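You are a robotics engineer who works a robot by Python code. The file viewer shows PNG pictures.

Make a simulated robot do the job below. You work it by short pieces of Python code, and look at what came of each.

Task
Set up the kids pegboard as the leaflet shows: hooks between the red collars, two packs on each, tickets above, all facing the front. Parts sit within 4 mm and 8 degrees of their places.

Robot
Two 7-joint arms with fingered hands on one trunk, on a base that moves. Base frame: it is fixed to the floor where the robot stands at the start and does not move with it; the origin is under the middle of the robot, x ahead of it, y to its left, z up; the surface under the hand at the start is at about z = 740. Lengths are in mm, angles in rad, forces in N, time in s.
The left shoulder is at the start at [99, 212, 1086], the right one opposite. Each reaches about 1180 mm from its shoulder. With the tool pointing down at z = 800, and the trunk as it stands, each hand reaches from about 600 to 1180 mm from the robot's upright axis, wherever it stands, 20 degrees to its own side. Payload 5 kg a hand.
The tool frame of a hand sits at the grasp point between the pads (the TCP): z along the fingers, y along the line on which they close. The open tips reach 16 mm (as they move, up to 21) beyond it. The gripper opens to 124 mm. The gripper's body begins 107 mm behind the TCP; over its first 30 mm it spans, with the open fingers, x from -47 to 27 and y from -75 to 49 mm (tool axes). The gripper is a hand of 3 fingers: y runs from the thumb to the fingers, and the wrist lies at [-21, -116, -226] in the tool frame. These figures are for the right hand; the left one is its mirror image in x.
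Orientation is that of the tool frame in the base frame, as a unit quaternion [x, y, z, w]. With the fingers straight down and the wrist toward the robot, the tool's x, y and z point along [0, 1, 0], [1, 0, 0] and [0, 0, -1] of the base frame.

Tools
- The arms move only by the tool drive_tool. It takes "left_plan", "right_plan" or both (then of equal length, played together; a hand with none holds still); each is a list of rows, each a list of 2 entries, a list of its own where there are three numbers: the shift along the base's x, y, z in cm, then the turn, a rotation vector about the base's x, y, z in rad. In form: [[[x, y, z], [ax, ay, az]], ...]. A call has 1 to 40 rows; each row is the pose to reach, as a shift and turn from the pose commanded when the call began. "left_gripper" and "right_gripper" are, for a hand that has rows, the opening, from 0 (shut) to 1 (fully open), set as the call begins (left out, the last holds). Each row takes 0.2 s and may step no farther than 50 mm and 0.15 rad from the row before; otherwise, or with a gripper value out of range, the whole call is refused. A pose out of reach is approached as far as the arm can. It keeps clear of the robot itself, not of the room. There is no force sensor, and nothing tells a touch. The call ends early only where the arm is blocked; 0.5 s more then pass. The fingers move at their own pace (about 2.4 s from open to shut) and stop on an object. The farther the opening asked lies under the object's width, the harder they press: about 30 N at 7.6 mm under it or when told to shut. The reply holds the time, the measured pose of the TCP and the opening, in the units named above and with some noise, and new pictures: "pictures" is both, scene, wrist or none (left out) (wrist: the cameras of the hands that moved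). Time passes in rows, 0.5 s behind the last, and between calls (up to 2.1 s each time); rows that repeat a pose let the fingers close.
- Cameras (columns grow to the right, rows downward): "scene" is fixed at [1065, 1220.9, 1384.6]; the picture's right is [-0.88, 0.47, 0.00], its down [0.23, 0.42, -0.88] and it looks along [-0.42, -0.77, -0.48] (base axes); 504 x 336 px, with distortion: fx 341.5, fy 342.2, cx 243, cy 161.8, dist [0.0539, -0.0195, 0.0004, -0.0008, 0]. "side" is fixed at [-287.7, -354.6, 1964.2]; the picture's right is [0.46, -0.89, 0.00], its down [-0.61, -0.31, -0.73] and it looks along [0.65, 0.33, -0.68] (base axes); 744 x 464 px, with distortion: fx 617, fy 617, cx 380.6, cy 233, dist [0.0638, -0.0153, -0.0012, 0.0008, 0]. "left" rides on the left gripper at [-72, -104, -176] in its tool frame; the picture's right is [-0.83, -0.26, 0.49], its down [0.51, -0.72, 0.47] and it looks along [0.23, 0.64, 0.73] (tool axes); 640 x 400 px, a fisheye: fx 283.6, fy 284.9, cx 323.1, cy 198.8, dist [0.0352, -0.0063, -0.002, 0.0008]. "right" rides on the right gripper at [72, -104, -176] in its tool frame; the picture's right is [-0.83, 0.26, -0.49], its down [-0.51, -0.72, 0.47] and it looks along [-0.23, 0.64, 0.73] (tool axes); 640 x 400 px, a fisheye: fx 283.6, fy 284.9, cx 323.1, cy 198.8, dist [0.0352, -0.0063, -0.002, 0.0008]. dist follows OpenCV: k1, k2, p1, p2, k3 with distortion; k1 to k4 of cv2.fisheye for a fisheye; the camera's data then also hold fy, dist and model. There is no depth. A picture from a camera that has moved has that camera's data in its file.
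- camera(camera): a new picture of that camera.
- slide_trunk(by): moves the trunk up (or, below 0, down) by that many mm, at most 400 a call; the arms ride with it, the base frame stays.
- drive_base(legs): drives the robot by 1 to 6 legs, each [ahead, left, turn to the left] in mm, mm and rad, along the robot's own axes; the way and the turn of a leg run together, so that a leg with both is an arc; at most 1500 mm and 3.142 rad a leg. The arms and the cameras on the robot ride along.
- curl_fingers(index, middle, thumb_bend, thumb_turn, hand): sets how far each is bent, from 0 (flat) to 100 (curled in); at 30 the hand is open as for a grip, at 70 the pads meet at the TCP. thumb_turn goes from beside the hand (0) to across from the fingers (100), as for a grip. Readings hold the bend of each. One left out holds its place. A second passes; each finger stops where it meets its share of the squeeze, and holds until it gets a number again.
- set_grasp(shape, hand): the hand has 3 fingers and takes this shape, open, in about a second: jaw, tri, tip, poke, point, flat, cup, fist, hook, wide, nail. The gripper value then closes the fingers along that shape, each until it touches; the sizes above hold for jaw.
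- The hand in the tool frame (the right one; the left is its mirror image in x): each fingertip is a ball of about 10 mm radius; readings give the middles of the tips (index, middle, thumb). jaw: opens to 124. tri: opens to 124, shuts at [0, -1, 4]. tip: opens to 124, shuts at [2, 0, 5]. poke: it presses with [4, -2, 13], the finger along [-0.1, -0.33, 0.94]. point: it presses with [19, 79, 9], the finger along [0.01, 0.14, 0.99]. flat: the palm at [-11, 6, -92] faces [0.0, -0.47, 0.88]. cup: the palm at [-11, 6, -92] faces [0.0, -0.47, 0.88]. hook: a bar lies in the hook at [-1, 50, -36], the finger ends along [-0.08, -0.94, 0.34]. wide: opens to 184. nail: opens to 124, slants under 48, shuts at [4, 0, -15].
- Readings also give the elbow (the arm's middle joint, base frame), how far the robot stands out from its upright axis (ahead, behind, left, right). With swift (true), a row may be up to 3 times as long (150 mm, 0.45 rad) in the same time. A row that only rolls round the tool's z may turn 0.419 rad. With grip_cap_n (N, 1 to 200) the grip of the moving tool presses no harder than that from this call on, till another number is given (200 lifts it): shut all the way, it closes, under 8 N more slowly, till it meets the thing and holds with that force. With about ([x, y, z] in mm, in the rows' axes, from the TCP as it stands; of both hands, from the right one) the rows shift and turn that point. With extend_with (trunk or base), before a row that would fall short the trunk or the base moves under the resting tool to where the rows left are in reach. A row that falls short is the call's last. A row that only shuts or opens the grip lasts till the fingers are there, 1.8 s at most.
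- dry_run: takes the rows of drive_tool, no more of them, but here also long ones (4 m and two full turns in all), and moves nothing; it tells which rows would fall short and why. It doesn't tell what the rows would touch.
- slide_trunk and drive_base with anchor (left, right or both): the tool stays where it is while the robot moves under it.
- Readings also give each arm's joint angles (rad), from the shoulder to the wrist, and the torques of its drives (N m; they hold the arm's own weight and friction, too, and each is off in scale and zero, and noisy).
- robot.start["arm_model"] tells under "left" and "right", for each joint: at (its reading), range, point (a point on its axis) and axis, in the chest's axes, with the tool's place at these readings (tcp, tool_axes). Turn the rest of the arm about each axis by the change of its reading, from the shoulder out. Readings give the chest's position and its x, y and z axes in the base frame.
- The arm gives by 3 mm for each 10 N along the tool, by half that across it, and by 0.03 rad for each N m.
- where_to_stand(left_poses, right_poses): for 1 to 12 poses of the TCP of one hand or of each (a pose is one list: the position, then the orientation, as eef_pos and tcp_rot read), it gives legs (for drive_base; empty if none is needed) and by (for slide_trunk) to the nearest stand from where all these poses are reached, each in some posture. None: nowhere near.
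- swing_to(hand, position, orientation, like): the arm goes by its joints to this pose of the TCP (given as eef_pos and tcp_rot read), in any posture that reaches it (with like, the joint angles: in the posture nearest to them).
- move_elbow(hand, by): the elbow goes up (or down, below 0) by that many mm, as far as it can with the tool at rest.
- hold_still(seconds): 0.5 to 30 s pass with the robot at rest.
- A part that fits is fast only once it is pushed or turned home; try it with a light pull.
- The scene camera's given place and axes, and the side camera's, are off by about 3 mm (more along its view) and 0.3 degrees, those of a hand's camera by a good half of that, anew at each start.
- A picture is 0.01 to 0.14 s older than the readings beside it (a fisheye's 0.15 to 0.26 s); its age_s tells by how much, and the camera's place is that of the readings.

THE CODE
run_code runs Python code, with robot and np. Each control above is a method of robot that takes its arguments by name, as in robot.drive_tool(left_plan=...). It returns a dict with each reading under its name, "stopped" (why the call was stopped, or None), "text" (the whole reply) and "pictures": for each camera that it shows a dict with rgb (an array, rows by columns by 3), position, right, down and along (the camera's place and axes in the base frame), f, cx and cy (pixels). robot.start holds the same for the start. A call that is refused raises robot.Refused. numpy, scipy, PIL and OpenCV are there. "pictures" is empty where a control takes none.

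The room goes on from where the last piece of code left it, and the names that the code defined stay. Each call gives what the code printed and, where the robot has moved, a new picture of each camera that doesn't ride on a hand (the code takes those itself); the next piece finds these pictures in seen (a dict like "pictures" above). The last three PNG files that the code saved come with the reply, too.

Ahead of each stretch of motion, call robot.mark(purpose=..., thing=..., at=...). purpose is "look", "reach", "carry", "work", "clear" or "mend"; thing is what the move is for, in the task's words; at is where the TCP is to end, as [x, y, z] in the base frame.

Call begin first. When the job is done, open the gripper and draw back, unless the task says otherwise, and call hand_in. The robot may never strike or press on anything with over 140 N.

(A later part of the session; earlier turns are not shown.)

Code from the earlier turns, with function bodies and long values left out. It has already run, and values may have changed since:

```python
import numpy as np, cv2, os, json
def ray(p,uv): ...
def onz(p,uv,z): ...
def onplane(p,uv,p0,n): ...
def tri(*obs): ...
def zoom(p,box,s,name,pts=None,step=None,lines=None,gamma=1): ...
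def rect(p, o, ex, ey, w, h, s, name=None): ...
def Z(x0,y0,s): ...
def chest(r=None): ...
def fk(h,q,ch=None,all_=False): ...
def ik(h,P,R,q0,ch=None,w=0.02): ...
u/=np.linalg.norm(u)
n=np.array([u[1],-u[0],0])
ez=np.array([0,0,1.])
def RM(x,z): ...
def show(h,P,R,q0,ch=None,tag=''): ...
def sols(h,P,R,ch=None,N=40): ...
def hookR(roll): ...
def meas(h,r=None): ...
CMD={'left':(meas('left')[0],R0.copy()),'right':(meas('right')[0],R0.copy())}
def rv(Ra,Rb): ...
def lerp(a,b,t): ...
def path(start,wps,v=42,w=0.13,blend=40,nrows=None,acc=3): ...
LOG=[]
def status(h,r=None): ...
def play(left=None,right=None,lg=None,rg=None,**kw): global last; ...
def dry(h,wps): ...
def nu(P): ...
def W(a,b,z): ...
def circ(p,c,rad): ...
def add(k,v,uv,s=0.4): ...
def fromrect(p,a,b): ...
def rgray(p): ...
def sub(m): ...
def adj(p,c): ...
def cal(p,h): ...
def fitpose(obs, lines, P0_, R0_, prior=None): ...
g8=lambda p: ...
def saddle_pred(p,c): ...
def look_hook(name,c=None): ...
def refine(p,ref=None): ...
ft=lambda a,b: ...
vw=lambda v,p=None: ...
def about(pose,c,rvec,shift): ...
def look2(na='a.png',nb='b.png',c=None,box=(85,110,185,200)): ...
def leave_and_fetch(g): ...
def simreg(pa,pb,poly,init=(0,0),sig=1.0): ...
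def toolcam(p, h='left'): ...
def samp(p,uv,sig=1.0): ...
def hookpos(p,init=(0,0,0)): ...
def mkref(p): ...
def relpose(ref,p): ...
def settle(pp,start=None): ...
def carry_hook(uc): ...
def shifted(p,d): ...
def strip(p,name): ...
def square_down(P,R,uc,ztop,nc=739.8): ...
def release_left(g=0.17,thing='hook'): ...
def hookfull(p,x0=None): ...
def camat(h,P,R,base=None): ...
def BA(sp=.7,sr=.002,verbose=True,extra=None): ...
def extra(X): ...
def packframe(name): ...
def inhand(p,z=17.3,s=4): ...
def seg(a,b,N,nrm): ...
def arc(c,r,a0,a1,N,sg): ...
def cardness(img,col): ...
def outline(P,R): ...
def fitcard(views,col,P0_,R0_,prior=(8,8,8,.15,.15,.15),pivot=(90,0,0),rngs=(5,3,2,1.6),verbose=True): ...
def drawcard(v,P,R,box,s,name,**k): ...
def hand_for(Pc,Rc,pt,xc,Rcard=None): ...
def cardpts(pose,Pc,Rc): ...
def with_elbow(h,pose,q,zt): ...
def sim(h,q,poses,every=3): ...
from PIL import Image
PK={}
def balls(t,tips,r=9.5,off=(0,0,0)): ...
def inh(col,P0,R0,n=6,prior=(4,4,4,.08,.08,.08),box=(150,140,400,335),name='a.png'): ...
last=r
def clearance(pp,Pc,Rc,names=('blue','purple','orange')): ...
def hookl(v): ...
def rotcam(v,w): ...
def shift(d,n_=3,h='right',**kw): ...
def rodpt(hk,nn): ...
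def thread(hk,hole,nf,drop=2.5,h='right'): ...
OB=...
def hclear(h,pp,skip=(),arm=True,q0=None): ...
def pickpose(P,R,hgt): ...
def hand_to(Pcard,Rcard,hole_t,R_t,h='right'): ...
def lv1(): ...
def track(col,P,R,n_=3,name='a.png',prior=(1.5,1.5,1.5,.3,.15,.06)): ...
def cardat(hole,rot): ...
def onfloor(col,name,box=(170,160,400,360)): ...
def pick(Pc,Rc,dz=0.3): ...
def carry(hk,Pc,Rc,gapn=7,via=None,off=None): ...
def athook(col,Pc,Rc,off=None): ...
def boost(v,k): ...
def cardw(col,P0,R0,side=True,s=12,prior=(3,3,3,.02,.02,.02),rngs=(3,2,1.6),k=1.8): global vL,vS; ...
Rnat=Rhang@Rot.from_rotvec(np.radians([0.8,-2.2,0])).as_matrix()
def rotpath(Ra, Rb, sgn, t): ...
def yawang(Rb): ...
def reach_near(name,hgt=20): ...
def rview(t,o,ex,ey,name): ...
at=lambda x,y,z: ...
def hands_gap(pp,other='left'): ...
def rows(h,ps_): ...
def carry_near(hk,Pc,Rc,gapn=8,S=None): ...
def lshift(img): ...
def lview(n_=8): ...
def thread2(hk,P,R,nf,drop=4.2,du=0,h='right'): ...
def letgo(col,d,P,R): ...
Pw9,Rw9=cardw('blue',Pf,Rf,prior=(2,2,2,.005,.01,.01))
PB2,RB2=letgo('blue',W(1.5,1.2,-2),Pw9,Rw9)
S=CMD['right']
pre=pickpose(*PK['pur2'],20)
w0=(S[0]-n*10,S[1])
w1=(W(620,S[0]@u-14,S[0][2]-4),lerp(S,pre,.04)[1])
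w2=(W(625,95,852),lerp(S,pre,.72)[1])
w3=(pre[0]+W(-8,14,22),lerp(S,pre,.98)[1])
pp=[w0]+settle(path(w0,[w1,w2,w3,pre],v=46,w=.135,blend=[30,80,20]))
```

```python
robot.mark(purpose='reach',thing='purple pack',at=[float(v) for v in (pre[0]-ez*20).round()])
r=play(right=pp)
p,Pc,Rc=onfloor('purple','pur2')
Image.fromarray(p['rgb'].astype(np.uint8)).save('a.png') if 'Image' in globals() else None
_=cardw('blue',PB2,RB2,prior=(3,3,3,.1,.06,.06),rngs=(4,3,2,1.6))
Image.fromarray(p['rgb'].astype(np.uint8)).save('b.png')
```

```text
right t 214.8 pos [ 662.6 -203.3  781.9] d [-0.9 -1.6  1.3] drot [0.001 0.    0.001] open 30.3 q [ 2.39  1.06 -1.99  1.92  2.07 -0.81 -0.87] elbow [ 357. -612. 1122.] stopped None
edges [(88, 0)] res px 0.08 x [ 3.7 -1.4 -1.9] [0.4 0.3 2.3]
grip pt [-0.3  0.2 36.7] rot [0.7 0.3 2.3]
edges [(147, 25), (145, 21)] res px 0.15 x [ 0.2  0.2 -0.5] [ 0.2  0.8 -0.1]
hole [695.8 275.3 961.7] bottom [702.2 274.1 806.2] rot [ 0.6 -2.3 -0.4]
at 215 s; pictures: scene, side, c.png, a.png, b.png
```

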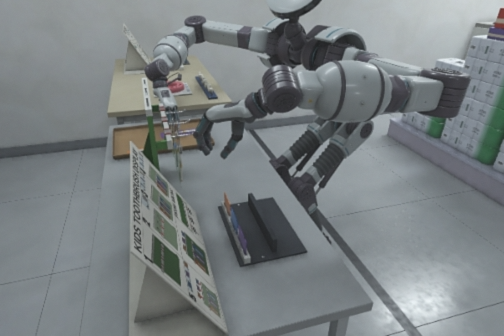

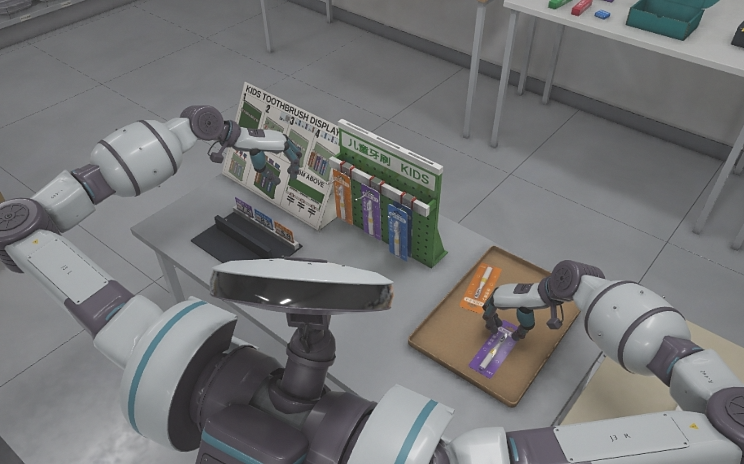

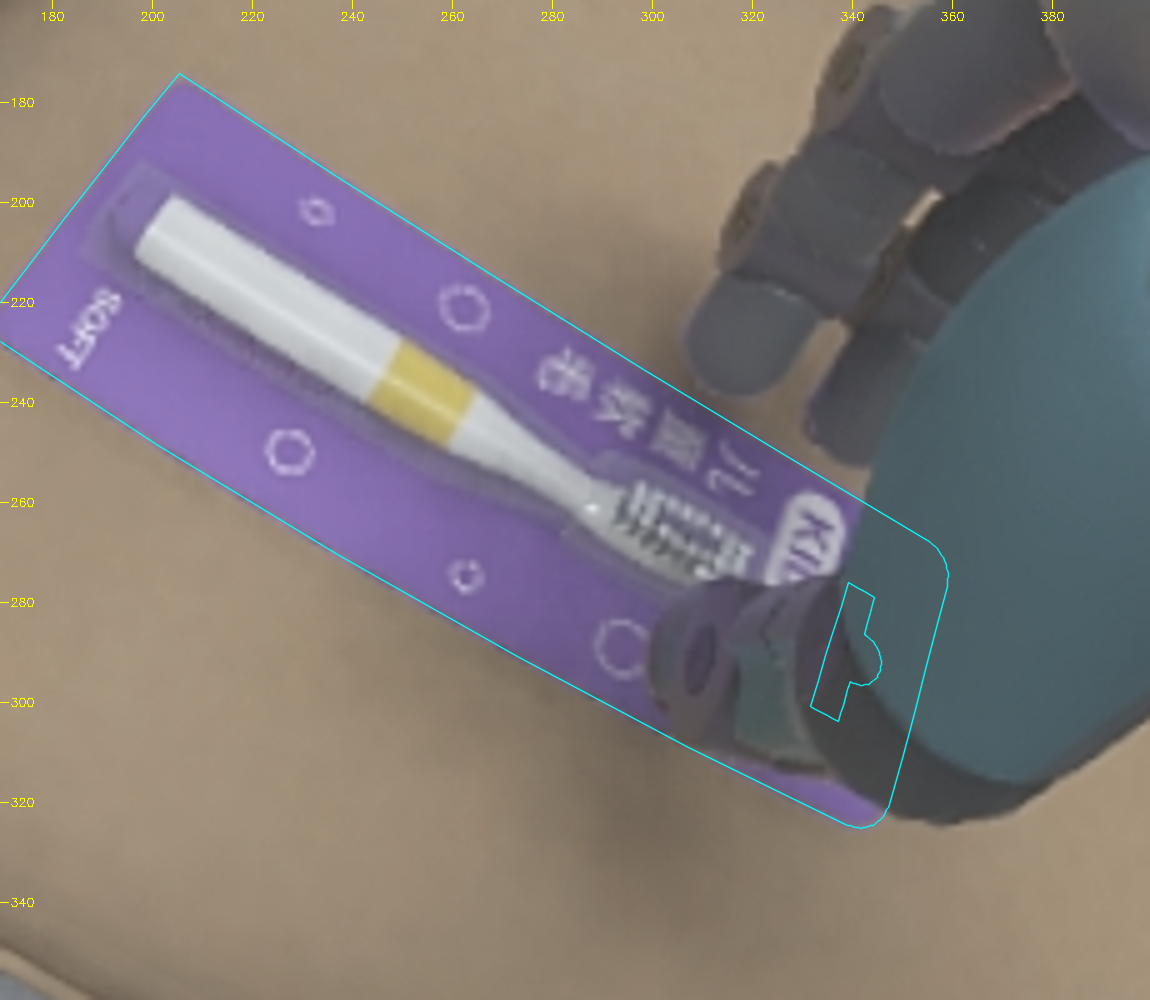

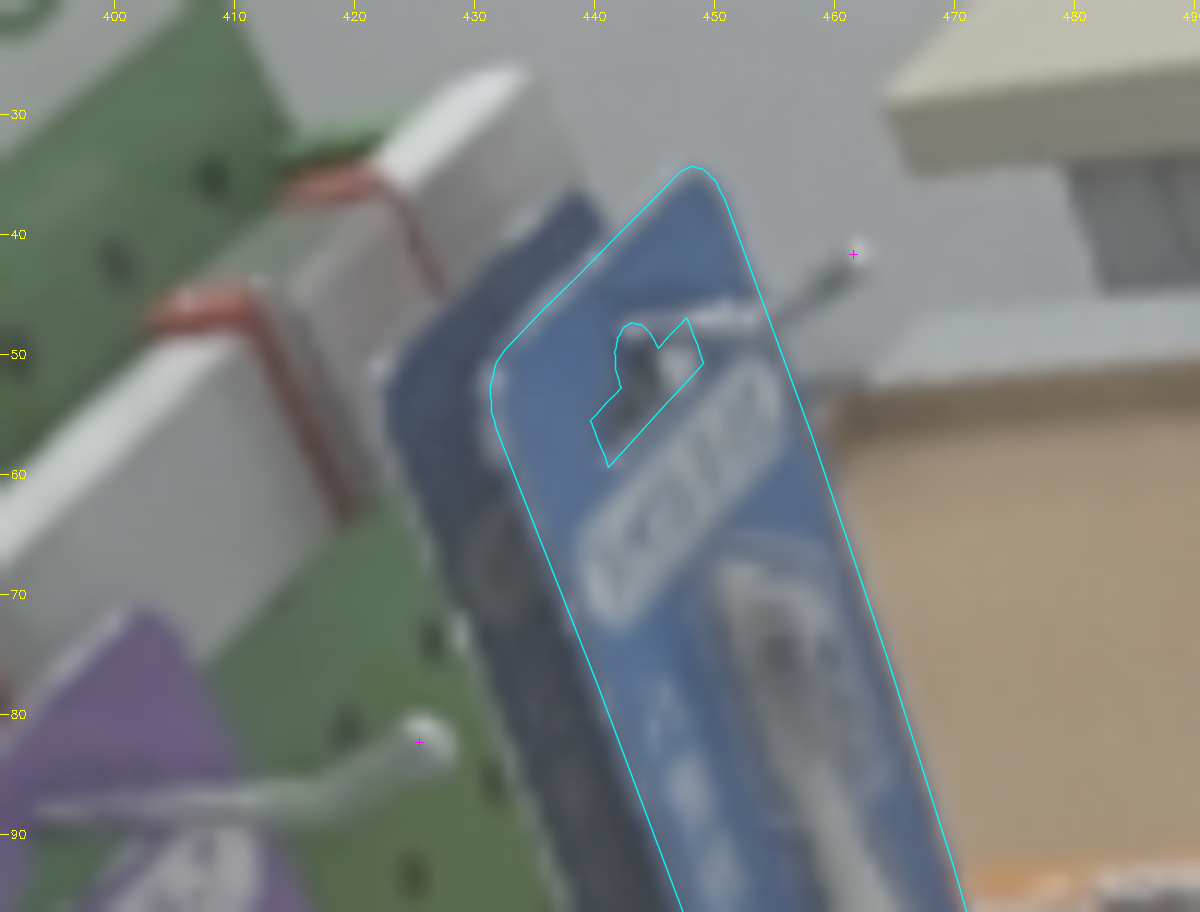

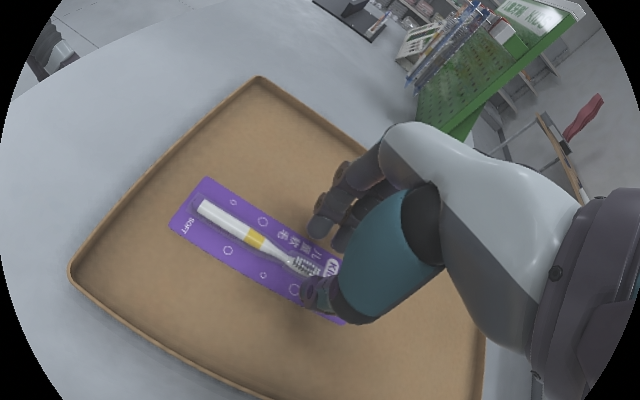

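```python
r=pick(Pc,Rc)
Ph,Rh=meas('right')
p,Pc,Rc=inh('purple',np.array([-3.3-57.5,0,16.8]),np.eye(3),name='c.png')
```

```text
right t 216.2 pos [ 659.  -203.1  760.5] d [-1.6 -2.1  0.5] drot [-0.001  0.004  0.004] open 24.9 q [ 2.38  1.06 -2.03  1.93  2.04 -0.75 -0.82] elbow [ 359. -613. 1120.] stopped None
[[12.4, 20.8, 4.3], [-12.5, 21.4, 4.2], [0.0, -18.2, 2.3]]
right t 216.9 pos [ 658.9 -202.8  760.6] d [-1.7 -1.8  0.6] drot [-0.001  0.004  0.004] open 21.6 q [ 2.38  1.06 -2.02  1.93  2.04 -0.76 -0.82] elbow [ 359. -613. 1120.] stopped None
[[12.1, 20.6, 3.4], [-12.1, 19.3, 3.5], [0.2, -15.7, 3.2]] gap 35.650000000000006
edges [(62, 0)] res px 0.05 x [-1.7  2.2 -1.5] [ 0.   0.1 -0.2]
grip pt [-5.   2.2 15.3] rot [ 0.   0.1 -0.2]
at 217 s; pictures: scene, side, c.png
```

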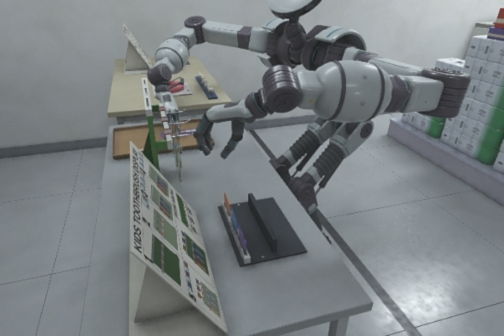

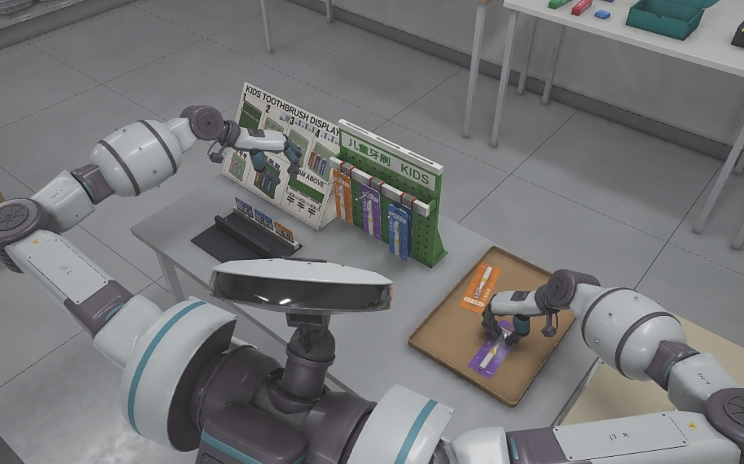

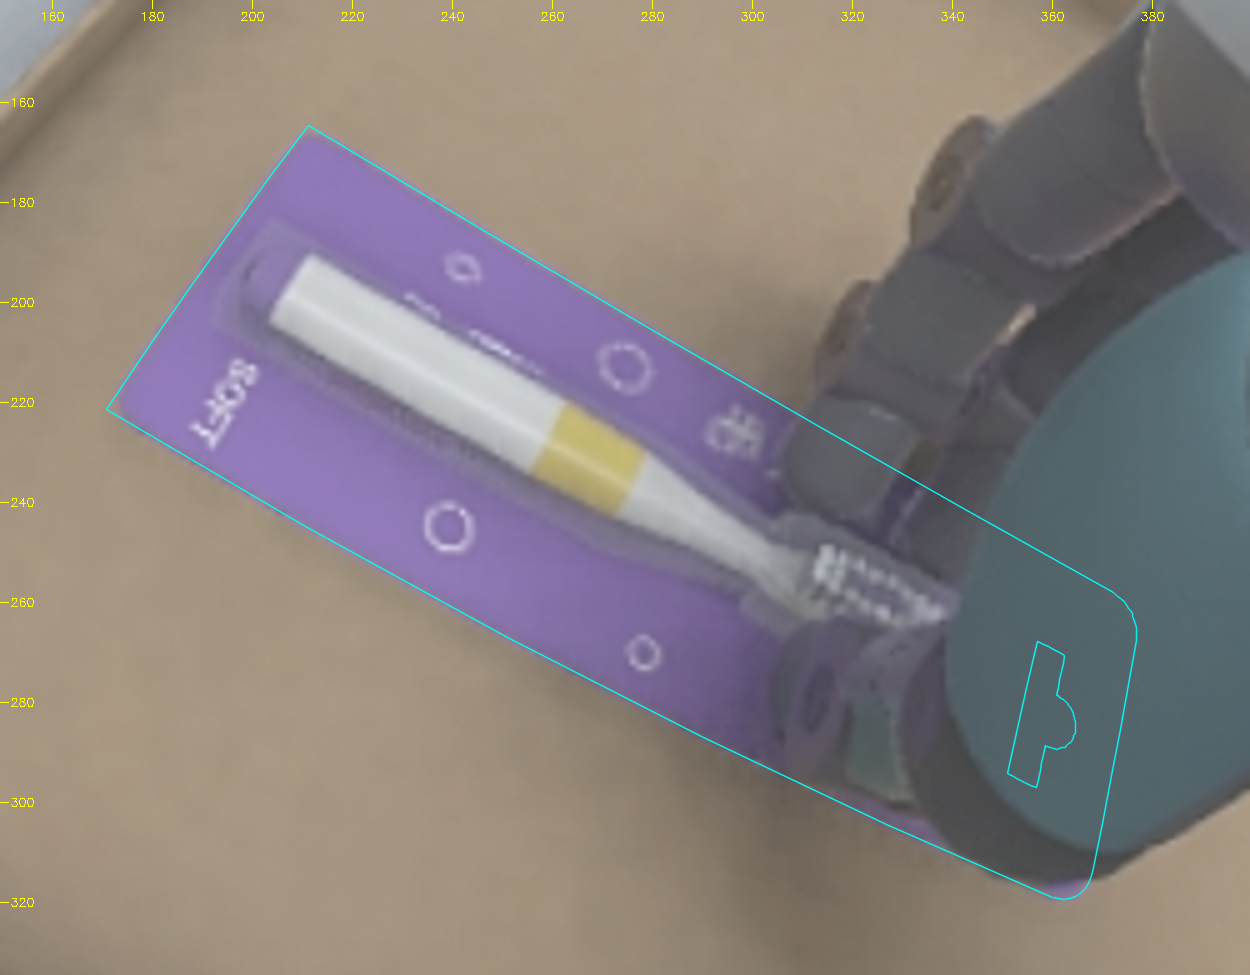

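```python
for r_ in LOG[-45:]:
    tp=np.array(r_['right_fingertips']);k=[k for k in r_ if 'time' in k or k=='t']
    print(r_[k[0]] if k else '',np.round(r_['right_eef_pos'],1) if 'right_eef_pos' in r_ else '',tp.tolist(),round((tp[0,1]+tp[1,1])/2-tp[2,1],1))
print([k for k in last if k not in('text','pictures')])
```

```text
105.4 [673.6 134.  930.5] [[11.3, 17.6, 5.2], [-12.3, 17.7, 4.9], [0.4, -17.2, 3.5]] 34.8
106.5 [684.3 134.4 936.7] [[11.3, 17.6, 5.2], [-12.3, 17.7, 4.9], [0.4, -17.2, 3.5]] 34.8
108.7 [740.9 123.2 926. ] [[11.3, 17.6, 5.2], [-12.3, 17.7, 4.9], [0.4, -17.2, 3.5]] 34.8
109.4 [740.2 123.5 922.8] [[11.3, 17.6, 5.2], [-12.3, 17.7, 4.9], [0.4, -17.2, 3.5]] 34.8
111.0 [740.2 123.5 923.1] [[12.4, 26.8, 5.0], [-11.8, 26.8, 4.4], [-0.2, -27.1, 4.4]] 53.9
113.1 [741.5 123.4 922. ] [[12.2, 11.5, 4.4], [-11.2, 13.7, 4.4], [0.5, -14.4, 4.0]] 27.0
115.5 [739.6 132.8 924.8] [[12.5, 4.4, 5.1], [-12.0, 6.5, 3.0], [0.6, -6.7, 2.8]] 12.2
118.0 [738.5 112.4 906.2] [[11.6, 44.8, 4.9], [-12.7, 44.5, 4.7], [-0.2, -46.8, 3.1]] 91.4
119.5 [762.7 118.3 908. ] [[12.2, 43.2, 5.0], [-12.9, 43.2, 5.1], [-0.2, -46.8, 3.1]] 90.0
121.0 [762.7 118.3 908.1] [[11.9, 27.9, 4.4], [-13.6, 28.7, 5.5], [0.8, -29.7, 2.4]] 58.0
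132.8 [783.2 111.6 925.3] [[12.0, 50.3, 4.6], [-11.4, 51.6, 5.3], [-0.8, -52.5, 2.8]] 103.4
136.1 [768.2 116.7 924.6] [[12.8, 34.4, 4.6], [-11.8, 34.0, 4.9], [0.6, -35.0, 3.8]] 69.2
138.1 [754.  119.6 924. ] [[12.8, 34.4, 4.6], [-11.8, 34.0, 4.9], [0.6, -35.0, 3.8]] 69.2
139.7 [766.1 116.6 923.8] [[12.8, 34.4, 4.6], [-11.8, 34.0, 4.9], [0.6, -35.0, 3.8]] 69.2
143.0 [725.1 125.9 955.3] [[12.3, 48.1, 5.2], [-12.1, 47.8, 5.6], [0.2, -49.1, 3.1]] 97.1
146.2 [736.3 121.9 958. ] [[12.6, 23.3, 4.9], [-12.5, 23.5, 5.5], [-0.1, -24.2, 3.4]] 47.6
147.2 [739.2 121.8 956. ] [[12.6, 23.3, 4.9], [-12.5, 23.5, 5.5], [-0.1, -24.2, 3.4]] 47.6
151.6 [ 659.8 -133.8  779.8] [[12.6, 23.3, 4.9], [-12.5, 23.5, 5.5], [0.0, -25.9, 3.2]] 49.3
153.1 [ 657.4 -134.4  762. ] [[12.5, 22.1, 4.7], [-12.1, 22.1, 4.4], [0.1, -23.4, 3.8]] 45.5
154.0 [ 657.3 -134.6  761.7] [[11.9, 17.4, 5.2], [-11.6, 17.6, 3.8], [-0.3, -16.8, 3.5]] 34.3
158.5 [705.4 235.9 935.5] [[11.9, 17.4, 5.2], [-12.6, 16.9, 5.2], [0.0, -17.2, 4.2]] 34.3
160.7 [760.2 224.1 921.3] [[11.9, 17.4, 5.2], [-12.6, 16.9, 5.2], [0.0, -17.2, 4.2]] 34.3
161.2 [760.6 223.3 922.4] [[11.5, 15.4, 5.0], [-12.9, 16.9, 3.9], [-0.8, -16.9, 2.3]] 33.0
162.6 [760.6 223.3 922.4] [[12.1, 24.8, 3.9], [-11.7, 25.3, 5.2], [-0.7, -25.8, 3.5]] 50.8
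169.9 [ 798.6 -182.2  779.9] [[11.9, 24.1, 5.1], [-12.3, 24.2, 4.8], [-0.2, -25.1, 3.8]] 49.2
171.9 [ 591.6 -266.9  781.7] [[11.9, 24.1, 5.1], [-12.3, 24.2, 4.8], [-0.2, -25.1, 3.8]] 49.2
174.1 [ 592.  -254.4  763.3] [[12.0, 21.5, 4.9], [-11.6, 20.2, 4.2], [-0.2, -22.7, 3.2]] 43.6
174.6 [ 592.4 -253.1  761.9] [[12.0, 21.5, 4.9], [-11.6, 20.2, 4.2], [-0.2, -22.7, 3.2]] 43.6
175.5 [ 592.4 -252.9  761.2] [[13.4, 19.0, 5.0], [-11.6, 16.6, 5.1], [-0.4, -19.0, 4.3]] 36.8
176.6 [ 592.6 -253.   775.5] [[11.6, 17.0, 4.7], [-13.0, 14.5, 5.4], [0.0, -18.0, 2.3]] 33.8
184.3 [723.6 332.1 933.4] [[12.6, 15.7, 4.2], [-13.0, 14.5, 5.4], [-0.9, -19.2, 2.3]] 34.3
186.6 [782.7 317.6 922.6] [[12.6, 15.7, 4.2], [-13.0, 14.5, 5.4], [0.9, -18.7, 2.9]] 33.8
187.5 [783.2 320.7 922.3] [[12.2, 15.9, 4.3], [-12.8, 14.4, 4.9], [0.9, -18.7, 2.9]] 33.8
188.9 [783.7 320.5 920.6] [[11.9, 25.0, 4.7], [-13.2, 24.6, 4.7], [0.0, -26.8, 3.0]] 51.6
196.4 [ 774.  -292.2  781. ] [[12.3, 23.5, 5.3], [-11.3, 23.2, 5.5], [0.5, -23.8, 4.2]] 47.2
197.6 [ 776.  -286.6  763.1] [[11.9, 19.6, 4.8], [-12.5, 19.6, 3.9], [-1.2, -20.8, 3.1]] 40.4
198.2 [ 774.8 -286.7  761.3] [[11.9, 19.6, 4.8], [-12.5, 19.6, 3.9], [-1.2, -20.8, 3.1]] 40.4
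199.1 [ 775.  -286.7  761.2] [[12.1, 17.4, 5.3], [-11.2, 17.2, 3.7], [0.5, -18.5, 3.3]] 35.8
207.2 [682.6 135.6 931.8] [[11.6, 16.5, 3.8], [-13.6, 16.3, 4.3], [0.5, -18.5, 3.3]] 34.9
209.0 [722.7 126.7 922.9] [[11.6, 16.5, 3.8], [-13.6, 16.3, 4.3], [0.5, -18.5, 3.3]] 34.9
209.6 [724.3 127.2 921.3] [[11.6, 16.5, 3.8], [-13.6, 16.3, 4.3], [0.5, -18.5, 3.3]] 34.9
210.9 [724.1 127.4 921.2] [[12.0, 23.8, 5.8], [-12.7, 25.2, 3.8], [0.1, -26.2, 3.5]] 50.7
214.8 [ 662.6 -203.3  781.9] [[11.8, 24.5, 4.5], [-12.7, 25.2, 3.8], [0.1, -26.2, 3.5]] 51.0
216.2 [ 659.  -203.1  760.5] [[12.4, 20.8, 4.3], [-12.5, 21.4, 4.2], [0.0, -18.2, 2.3]] 39.3
216.9 [ 658.9 -202.8  760.6] [[12.1, 20.6, 3.4], [-12.1, 19.3, 3.5], [0.2, -15.7, 3.2]] 35.7
['stopped', 'time', 'left_eef_pos', 'left_tcp_rot', 'left_opening', 'left_shape', 'left_bend', 'left_fingertips', 'left_joint angles', 'left_joint torques', 'left_elbow', 'right_eef_pos', 'right_tcp_rot', 'right_opening', 'right_shape', 'right_bend', 'right_fingertips', 'right_joint angles', 'right_joint torques', 'right_elbow', "right joints allow a turn about the tool's z of", 'trunk travel left (down, up)', 'robot x, y, heading', 'stands out', 'chest position', 'chest axes']
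at 217 s; pictures: none, as the robot has not moved
```

```python
Pc_=Pc+np.array([0,-1.2,0.8])
pp,pre=carry('purple',Pc_,Rc,gapn=8)
print(len(pp),hclear('right',pp),clearance(pp,Pc_,Rc))
for p_ in pp: 
    P=p_[0]+p_[1]@Pc_;R=p_[1]@Rc
    print(nu(p_[0]),'top',nu(P),'bot',nu(P+R[:,0]*172))
dry('right',pp)
```

```text
20 ({'table': (16, 0, 'hand'), 'hook purple': (18, 18, 'hand'), 'tray': (-7, 0, 'hand')}, array([ 2.30406337,  0.08792901, -1.9836766 ,  2.04235753, -0.1362757 ,
       -1.53163375,  0.39404704])) (np.float64(7.6), np.float64(755.3))
[688.1 -57.5 771.7] top [750.4 -53.4 755.5] bot [578.6 -61.7 755.8]
[686.6 -53.5 794.3] top [749.2 -49.5 779. ] bot [577.4 -57.7 776.8]
[676.4 -26.7 810.2] top [740.2 -22.7 801.3] bot [569.5 -30.5 781.7]
[665.7   1.7 821.4] top [730.1   5.4 819.4] bot [562.4  -1.8 781.6]
[654.9  30.  832.6] top [719.2  33.6 837.6] bot [556.5  26.9 782. ]
[644.2  58.3 843.8] top [707.6  61.7 855.6] bot [551.8  55.7 783. ]
[633.5  86.7 855. ] top [695.2  89.8 873.6] bot [548.1  84.4 784.6]
[622.9 115.  866.2] top [682.3 117.9 891.2] bot [545.5 113.1 787. ]
[614.5 143.2 876.4] top [670.9 145.9 907.6] bot [546.  141.7 789.4]
[608.5 171.2 885.5] top [661.2 173.7 922.6] bot [549.7 170.1 791.8]
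[604.7 199.1 893.7] top [653.2 201.3 936.2] bot [556.3 198.4 794.2]
[603.1 226.8 900.9] top [646.8 228.9 948.4] bot [565.6 226.5 796.8]
[603.5 254.5 907.3] top [641.8 256.3 959.2] bot [577.3 254.4 799.7]
[604.7 282.  913.3] top [637.2 283.6 969. ] bot [590.2 282.3 803.6]
[605.9 309.6 919.3] top [632.3 311.  978.2] bot [603.2 310.2 808.6]
[608.1 337.7 925.3] top [628.1 338.9 986.7] bot [617.3 338.6 815. ]
[619.4 360.4 929.5] top [635.2 361.4 992. ] bot [635.8 361.4 820. ]
[632.8 371.5 930.9] top [647.7 372.5 993.6] bot [651.  372.5 821.7]
[639.  376.4 931.4] top [653.5 377.4 994.3] bot [657.9 377.4 822.4]
[639.7 376.9 931.5] top [654.2 377.9 994.4] bot [658.7 377.9 822.5]
every row is in reach
right fingertips at the last pose, as now bent (base frame): [[712.0, 251.0, 919.0], [712.0, 251.0, 943.0], [703.0, 218.0, 931.0]]
at 217 s; pictures: scene, side
```

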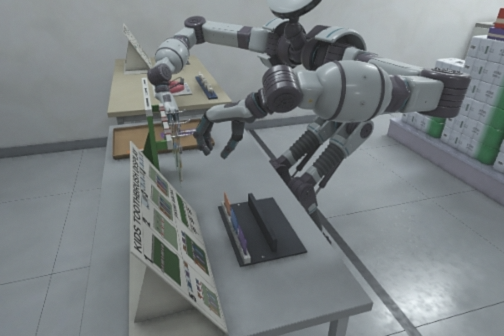

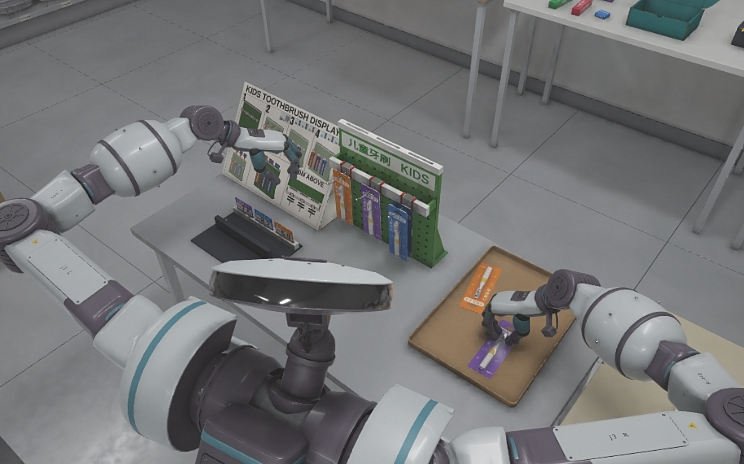

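```python
robot.mark(purpose='carry',thing='purple pack',at=[float(v) for v in (pre[0]+n*42-ez*10).round()])
r=play(right=pp);print(r['right_fingertips'])
Pc,Rc,Pw10,Rw10=athook('purple',Pc_,Rc)
```

```text
right t 221.1 pos [703.4 233.5 931.4] d [-1.3 -0.3 -0.1] drot [-0.003  0.003  0.002] open 20.3 q [ 2.31  0.09 -1.99  2.05 -0.13 -1.53  0.4 ] elbow [ 577. -217. 1127.] stopped None
[[11.7, 19.4, 3.9], [-11.5, 19.2, 3.6], [1.2, -15.5, 1.4]]
edges [(20, 0)] res px 0.07 x [0.9 0.7 0.9] [ 0.9 -0.1  1.8]
grip pt [-4.1  1.7 17. ] rot [ 0.9 -0.   1.5]
edges [(75, 18), (62, 21)] res px 0.22 x [-0.5 -2.9 -1.2] [-1.6 -0.1 -0.2]
hole [652.5 373.8 973.3] bottom [656.7 377.5 817.7] rot [-0.8 -1.6  1.3]
true-read [-1.8 -3.3 -3.8]
at 221 s; pictures: scene, side, c.png, a.png, b.png
```

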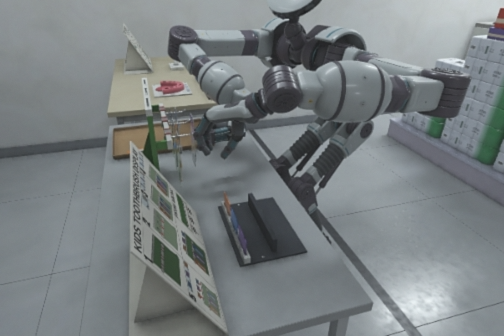

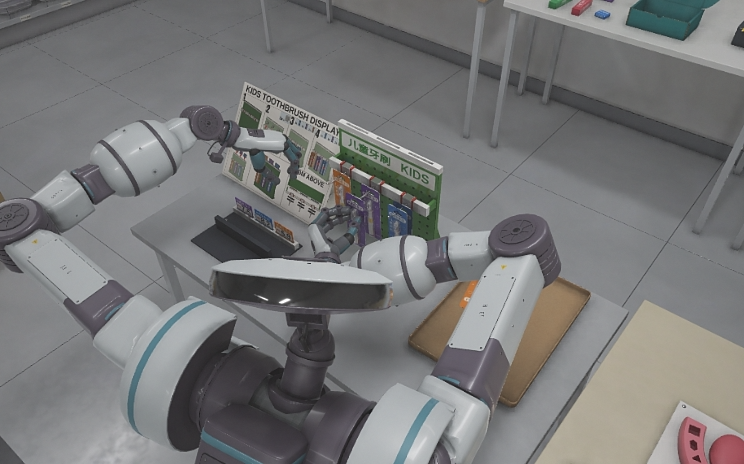

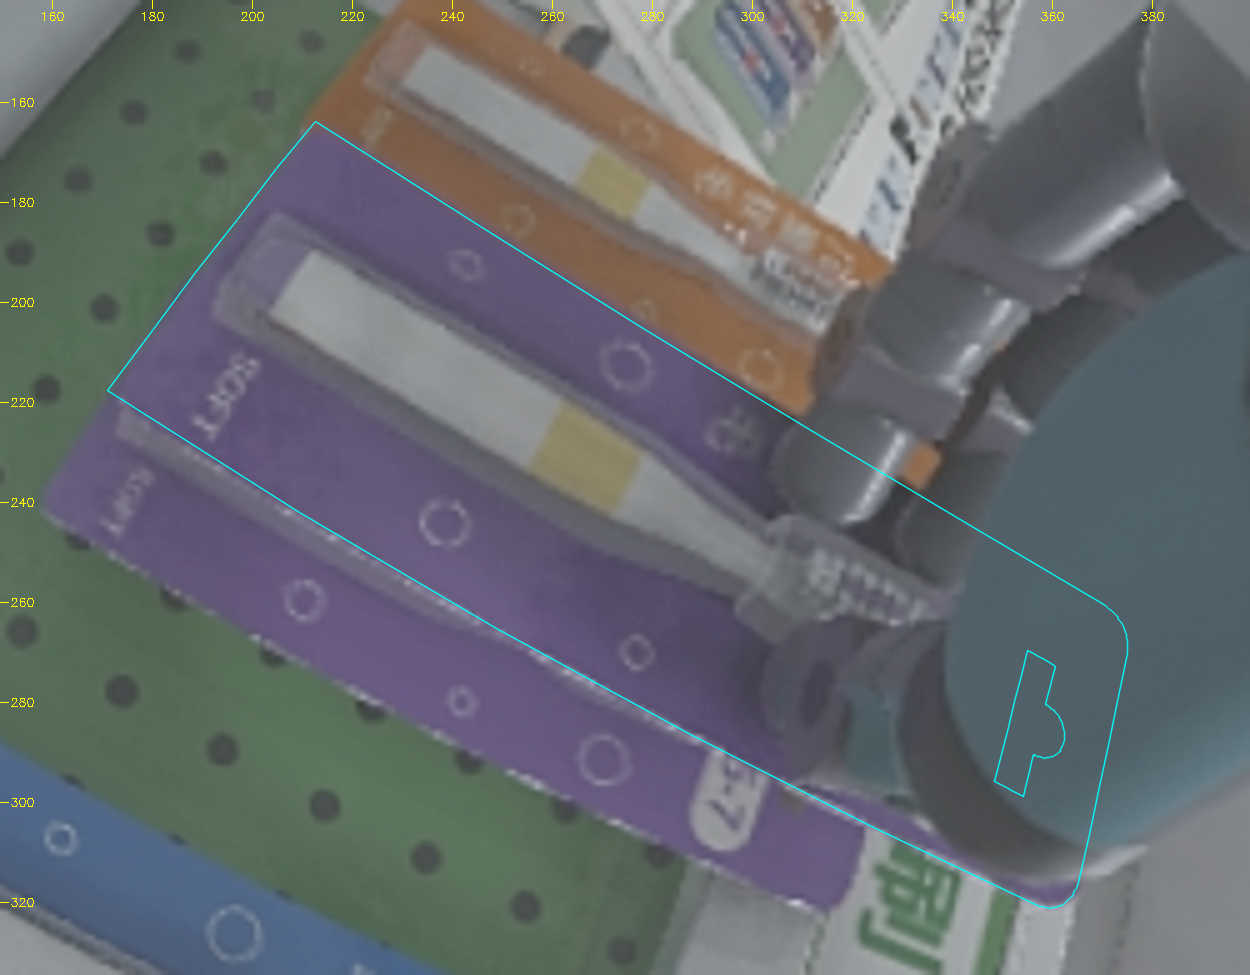

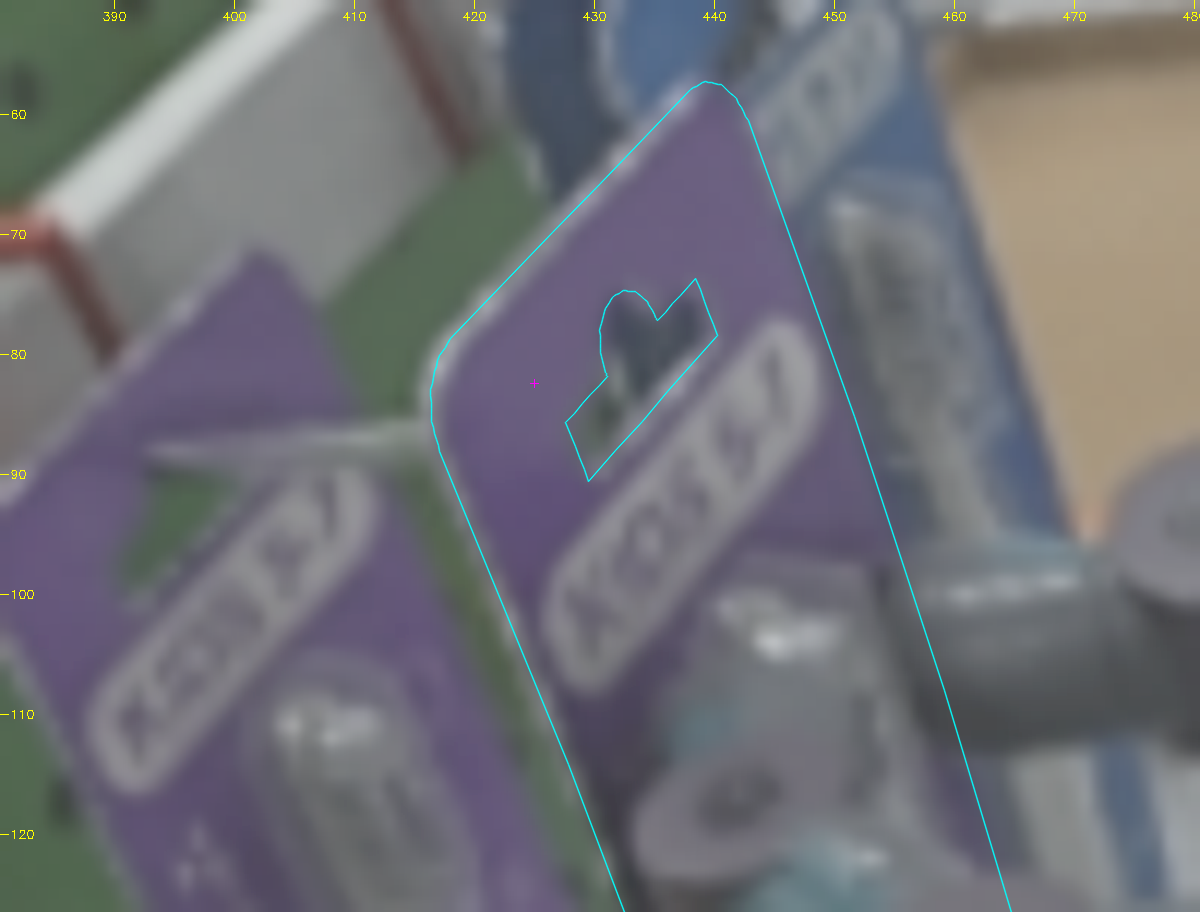

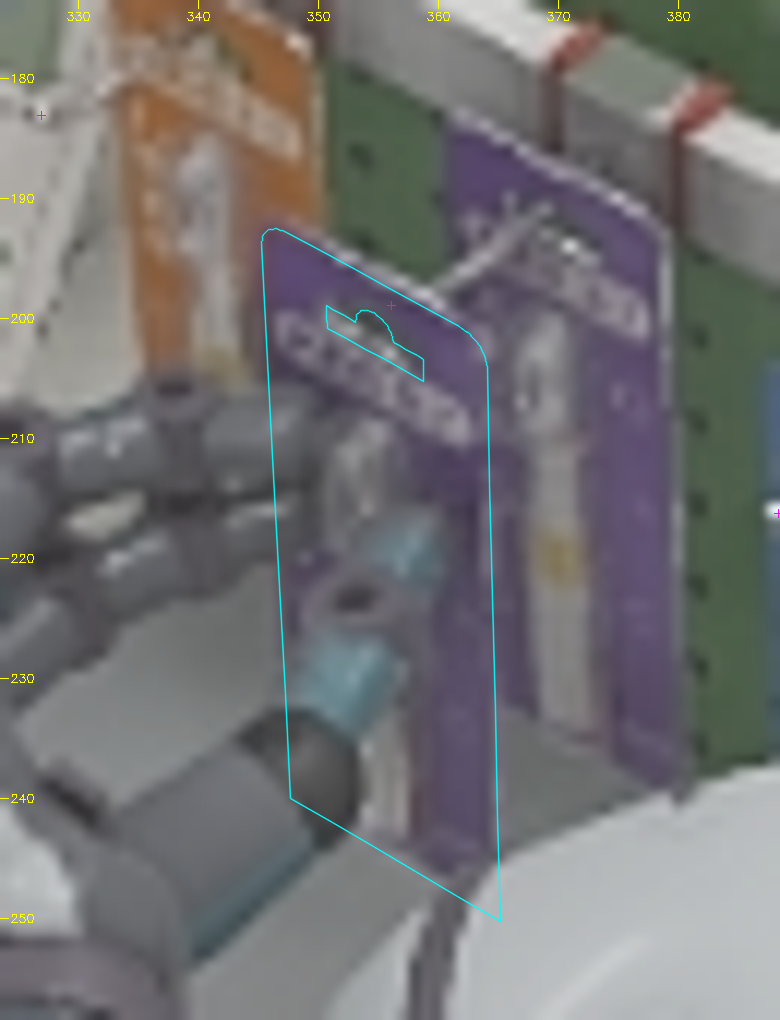

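```python
pp,(Pf,Rf)=thread2('purple',Pw10,Rw10,695.0,drop=4.8,du=-0.3)
for p_ in pp: print(nu(p_[0]))
r=play(right=pp+[pp[-1]])
Pw10,Rw10=cardw('purple',Pf,Rf,prior=(3,3,3,.03,.03,.03),rngs=(4,3,2,1.6))
```

```text
[641.3 380.4 932.1]
[648.  380.3 932. ]
[652.6 380.2 931. ]
[658.2 380.1 927.5]
[664.7 379.9 924.4]
[673.8 379.7 923.9]
[680.3 379.5 923.2]
[682.8 379.3 920.4]
right t 223.2 pos [745.1 226.  919.4] d [-2.2 -1.1 -1. ] drot [-0.002  0.    -0.001] open 16.3 q [ 2.3   0.1  -2.01  1.96 -0.14 -1.47  0.4 ] elbow [ 578. -226. 1123.] stopped None
edges [(74, 14), (52, 12)] res px 0.25 x [-0.6  2.8  2.2] [-1.3 -2.3  0.5]
hole [695.5 379.2 963. ] bottom [707.7 380.5 807.7] rot [-0.5 -4.5  0.4]
at 223 s; pictures: scene, side, a.png, b.png
```

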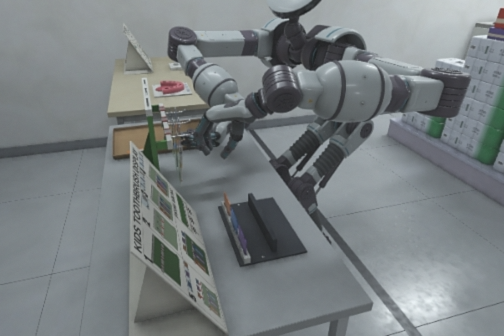

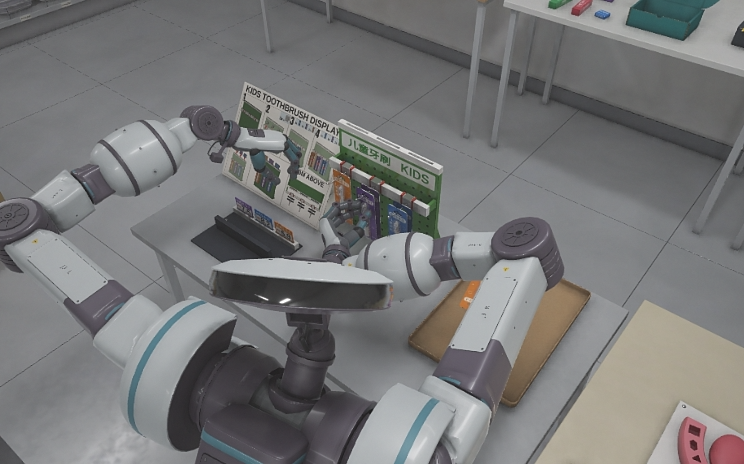

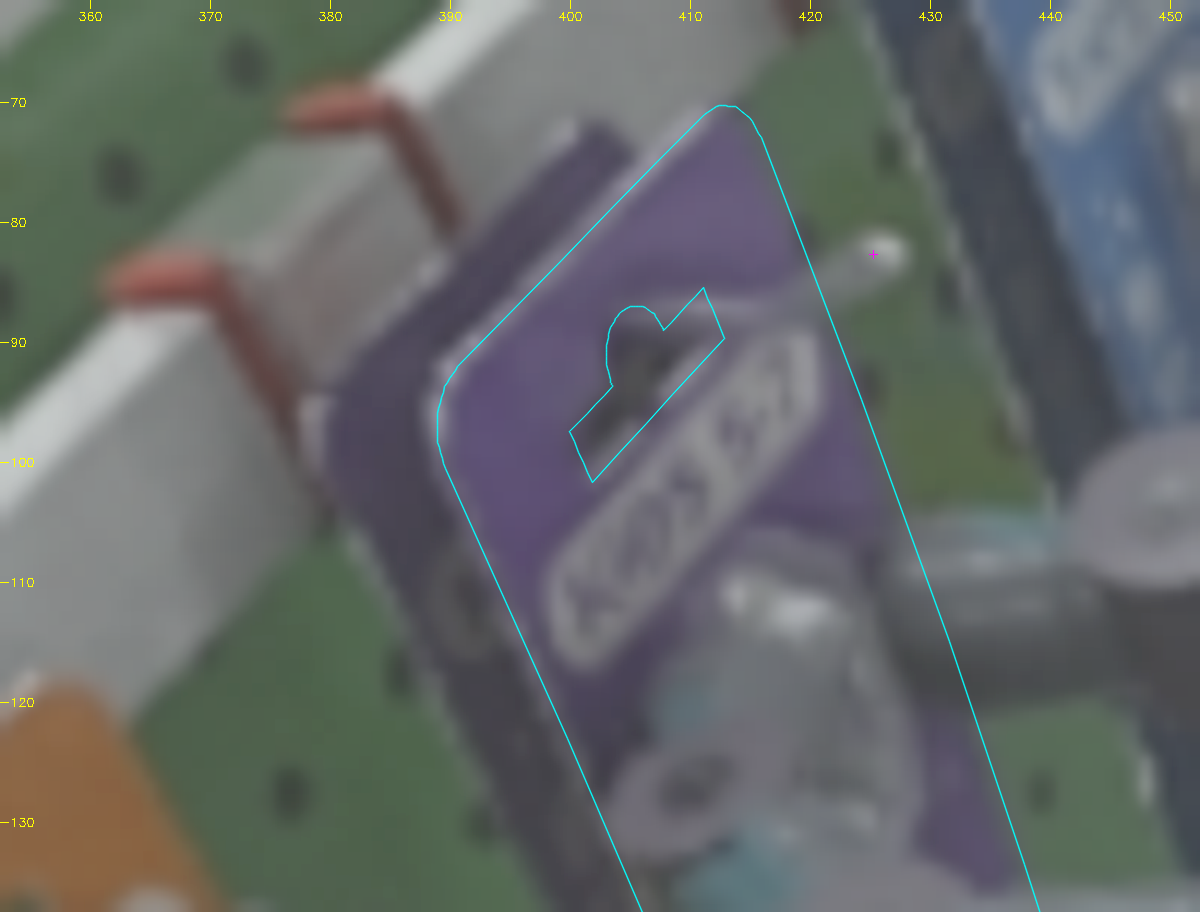

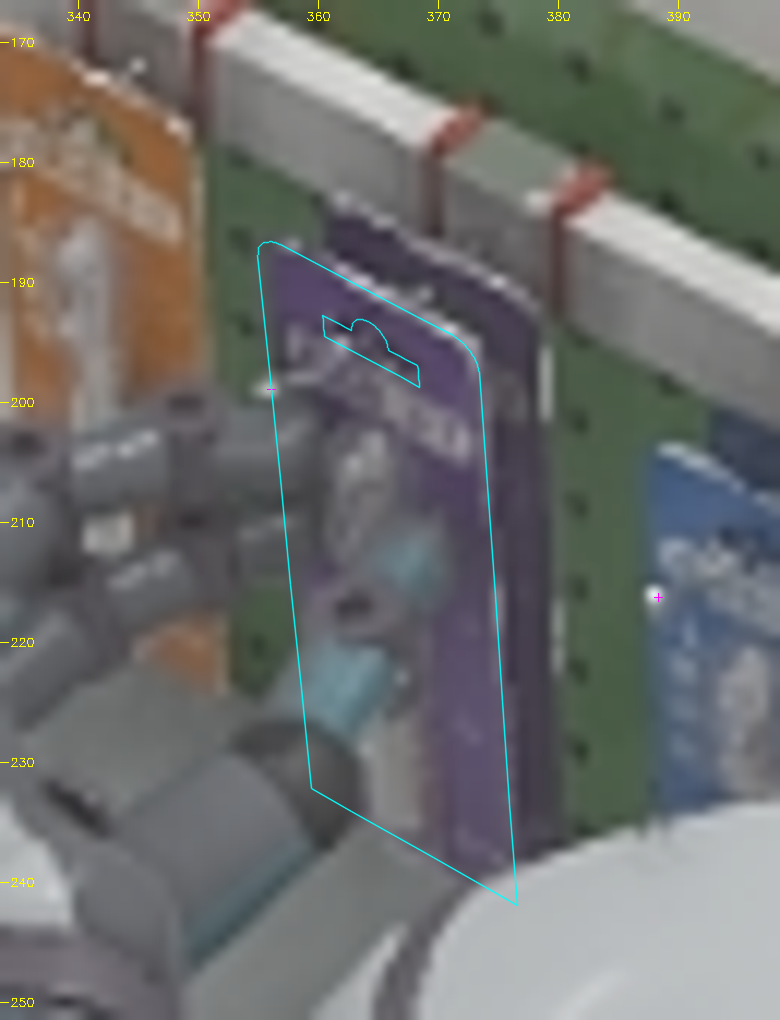

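```python
T=CMD['right']
robot.mark(purpose='clear',thing='purple pack',at=[float(v) for v in (T[0]-n*70).round()])
r=play(right=[T],rg=0.25,grip_cap_n=8)
PP2,RP2=cardw('purple',W(695.8,377,961.8)-Rnat[:,0]*16.3,Rnat,prior=(2,2,1,.1,.03,.03),rngs=(3,2,1.6))
```

```text
right t 224.7 pos [745.3 225.9 919.5] d [-2.  -1.2 -0.9] drot [-0.002  0.    -0.001] open 30.9 q [ 2.3   0.1  -2.01  1.96 -0.14 -1.47  0.4 ] elbow [ 578. -228. 1121.] stopped None
edges [(87, 16), (69, 18)] res px 0.23 x [-0.3  1.1  2.9] [ 1.  -0.5 -0.5]
hole [698.3 378.5 962.2] bottom [705.6 377.  806.7] rot [ 1.9 -2.7 -0.5]
at 225 s; pictures: scene, side, a.png, b.png
```

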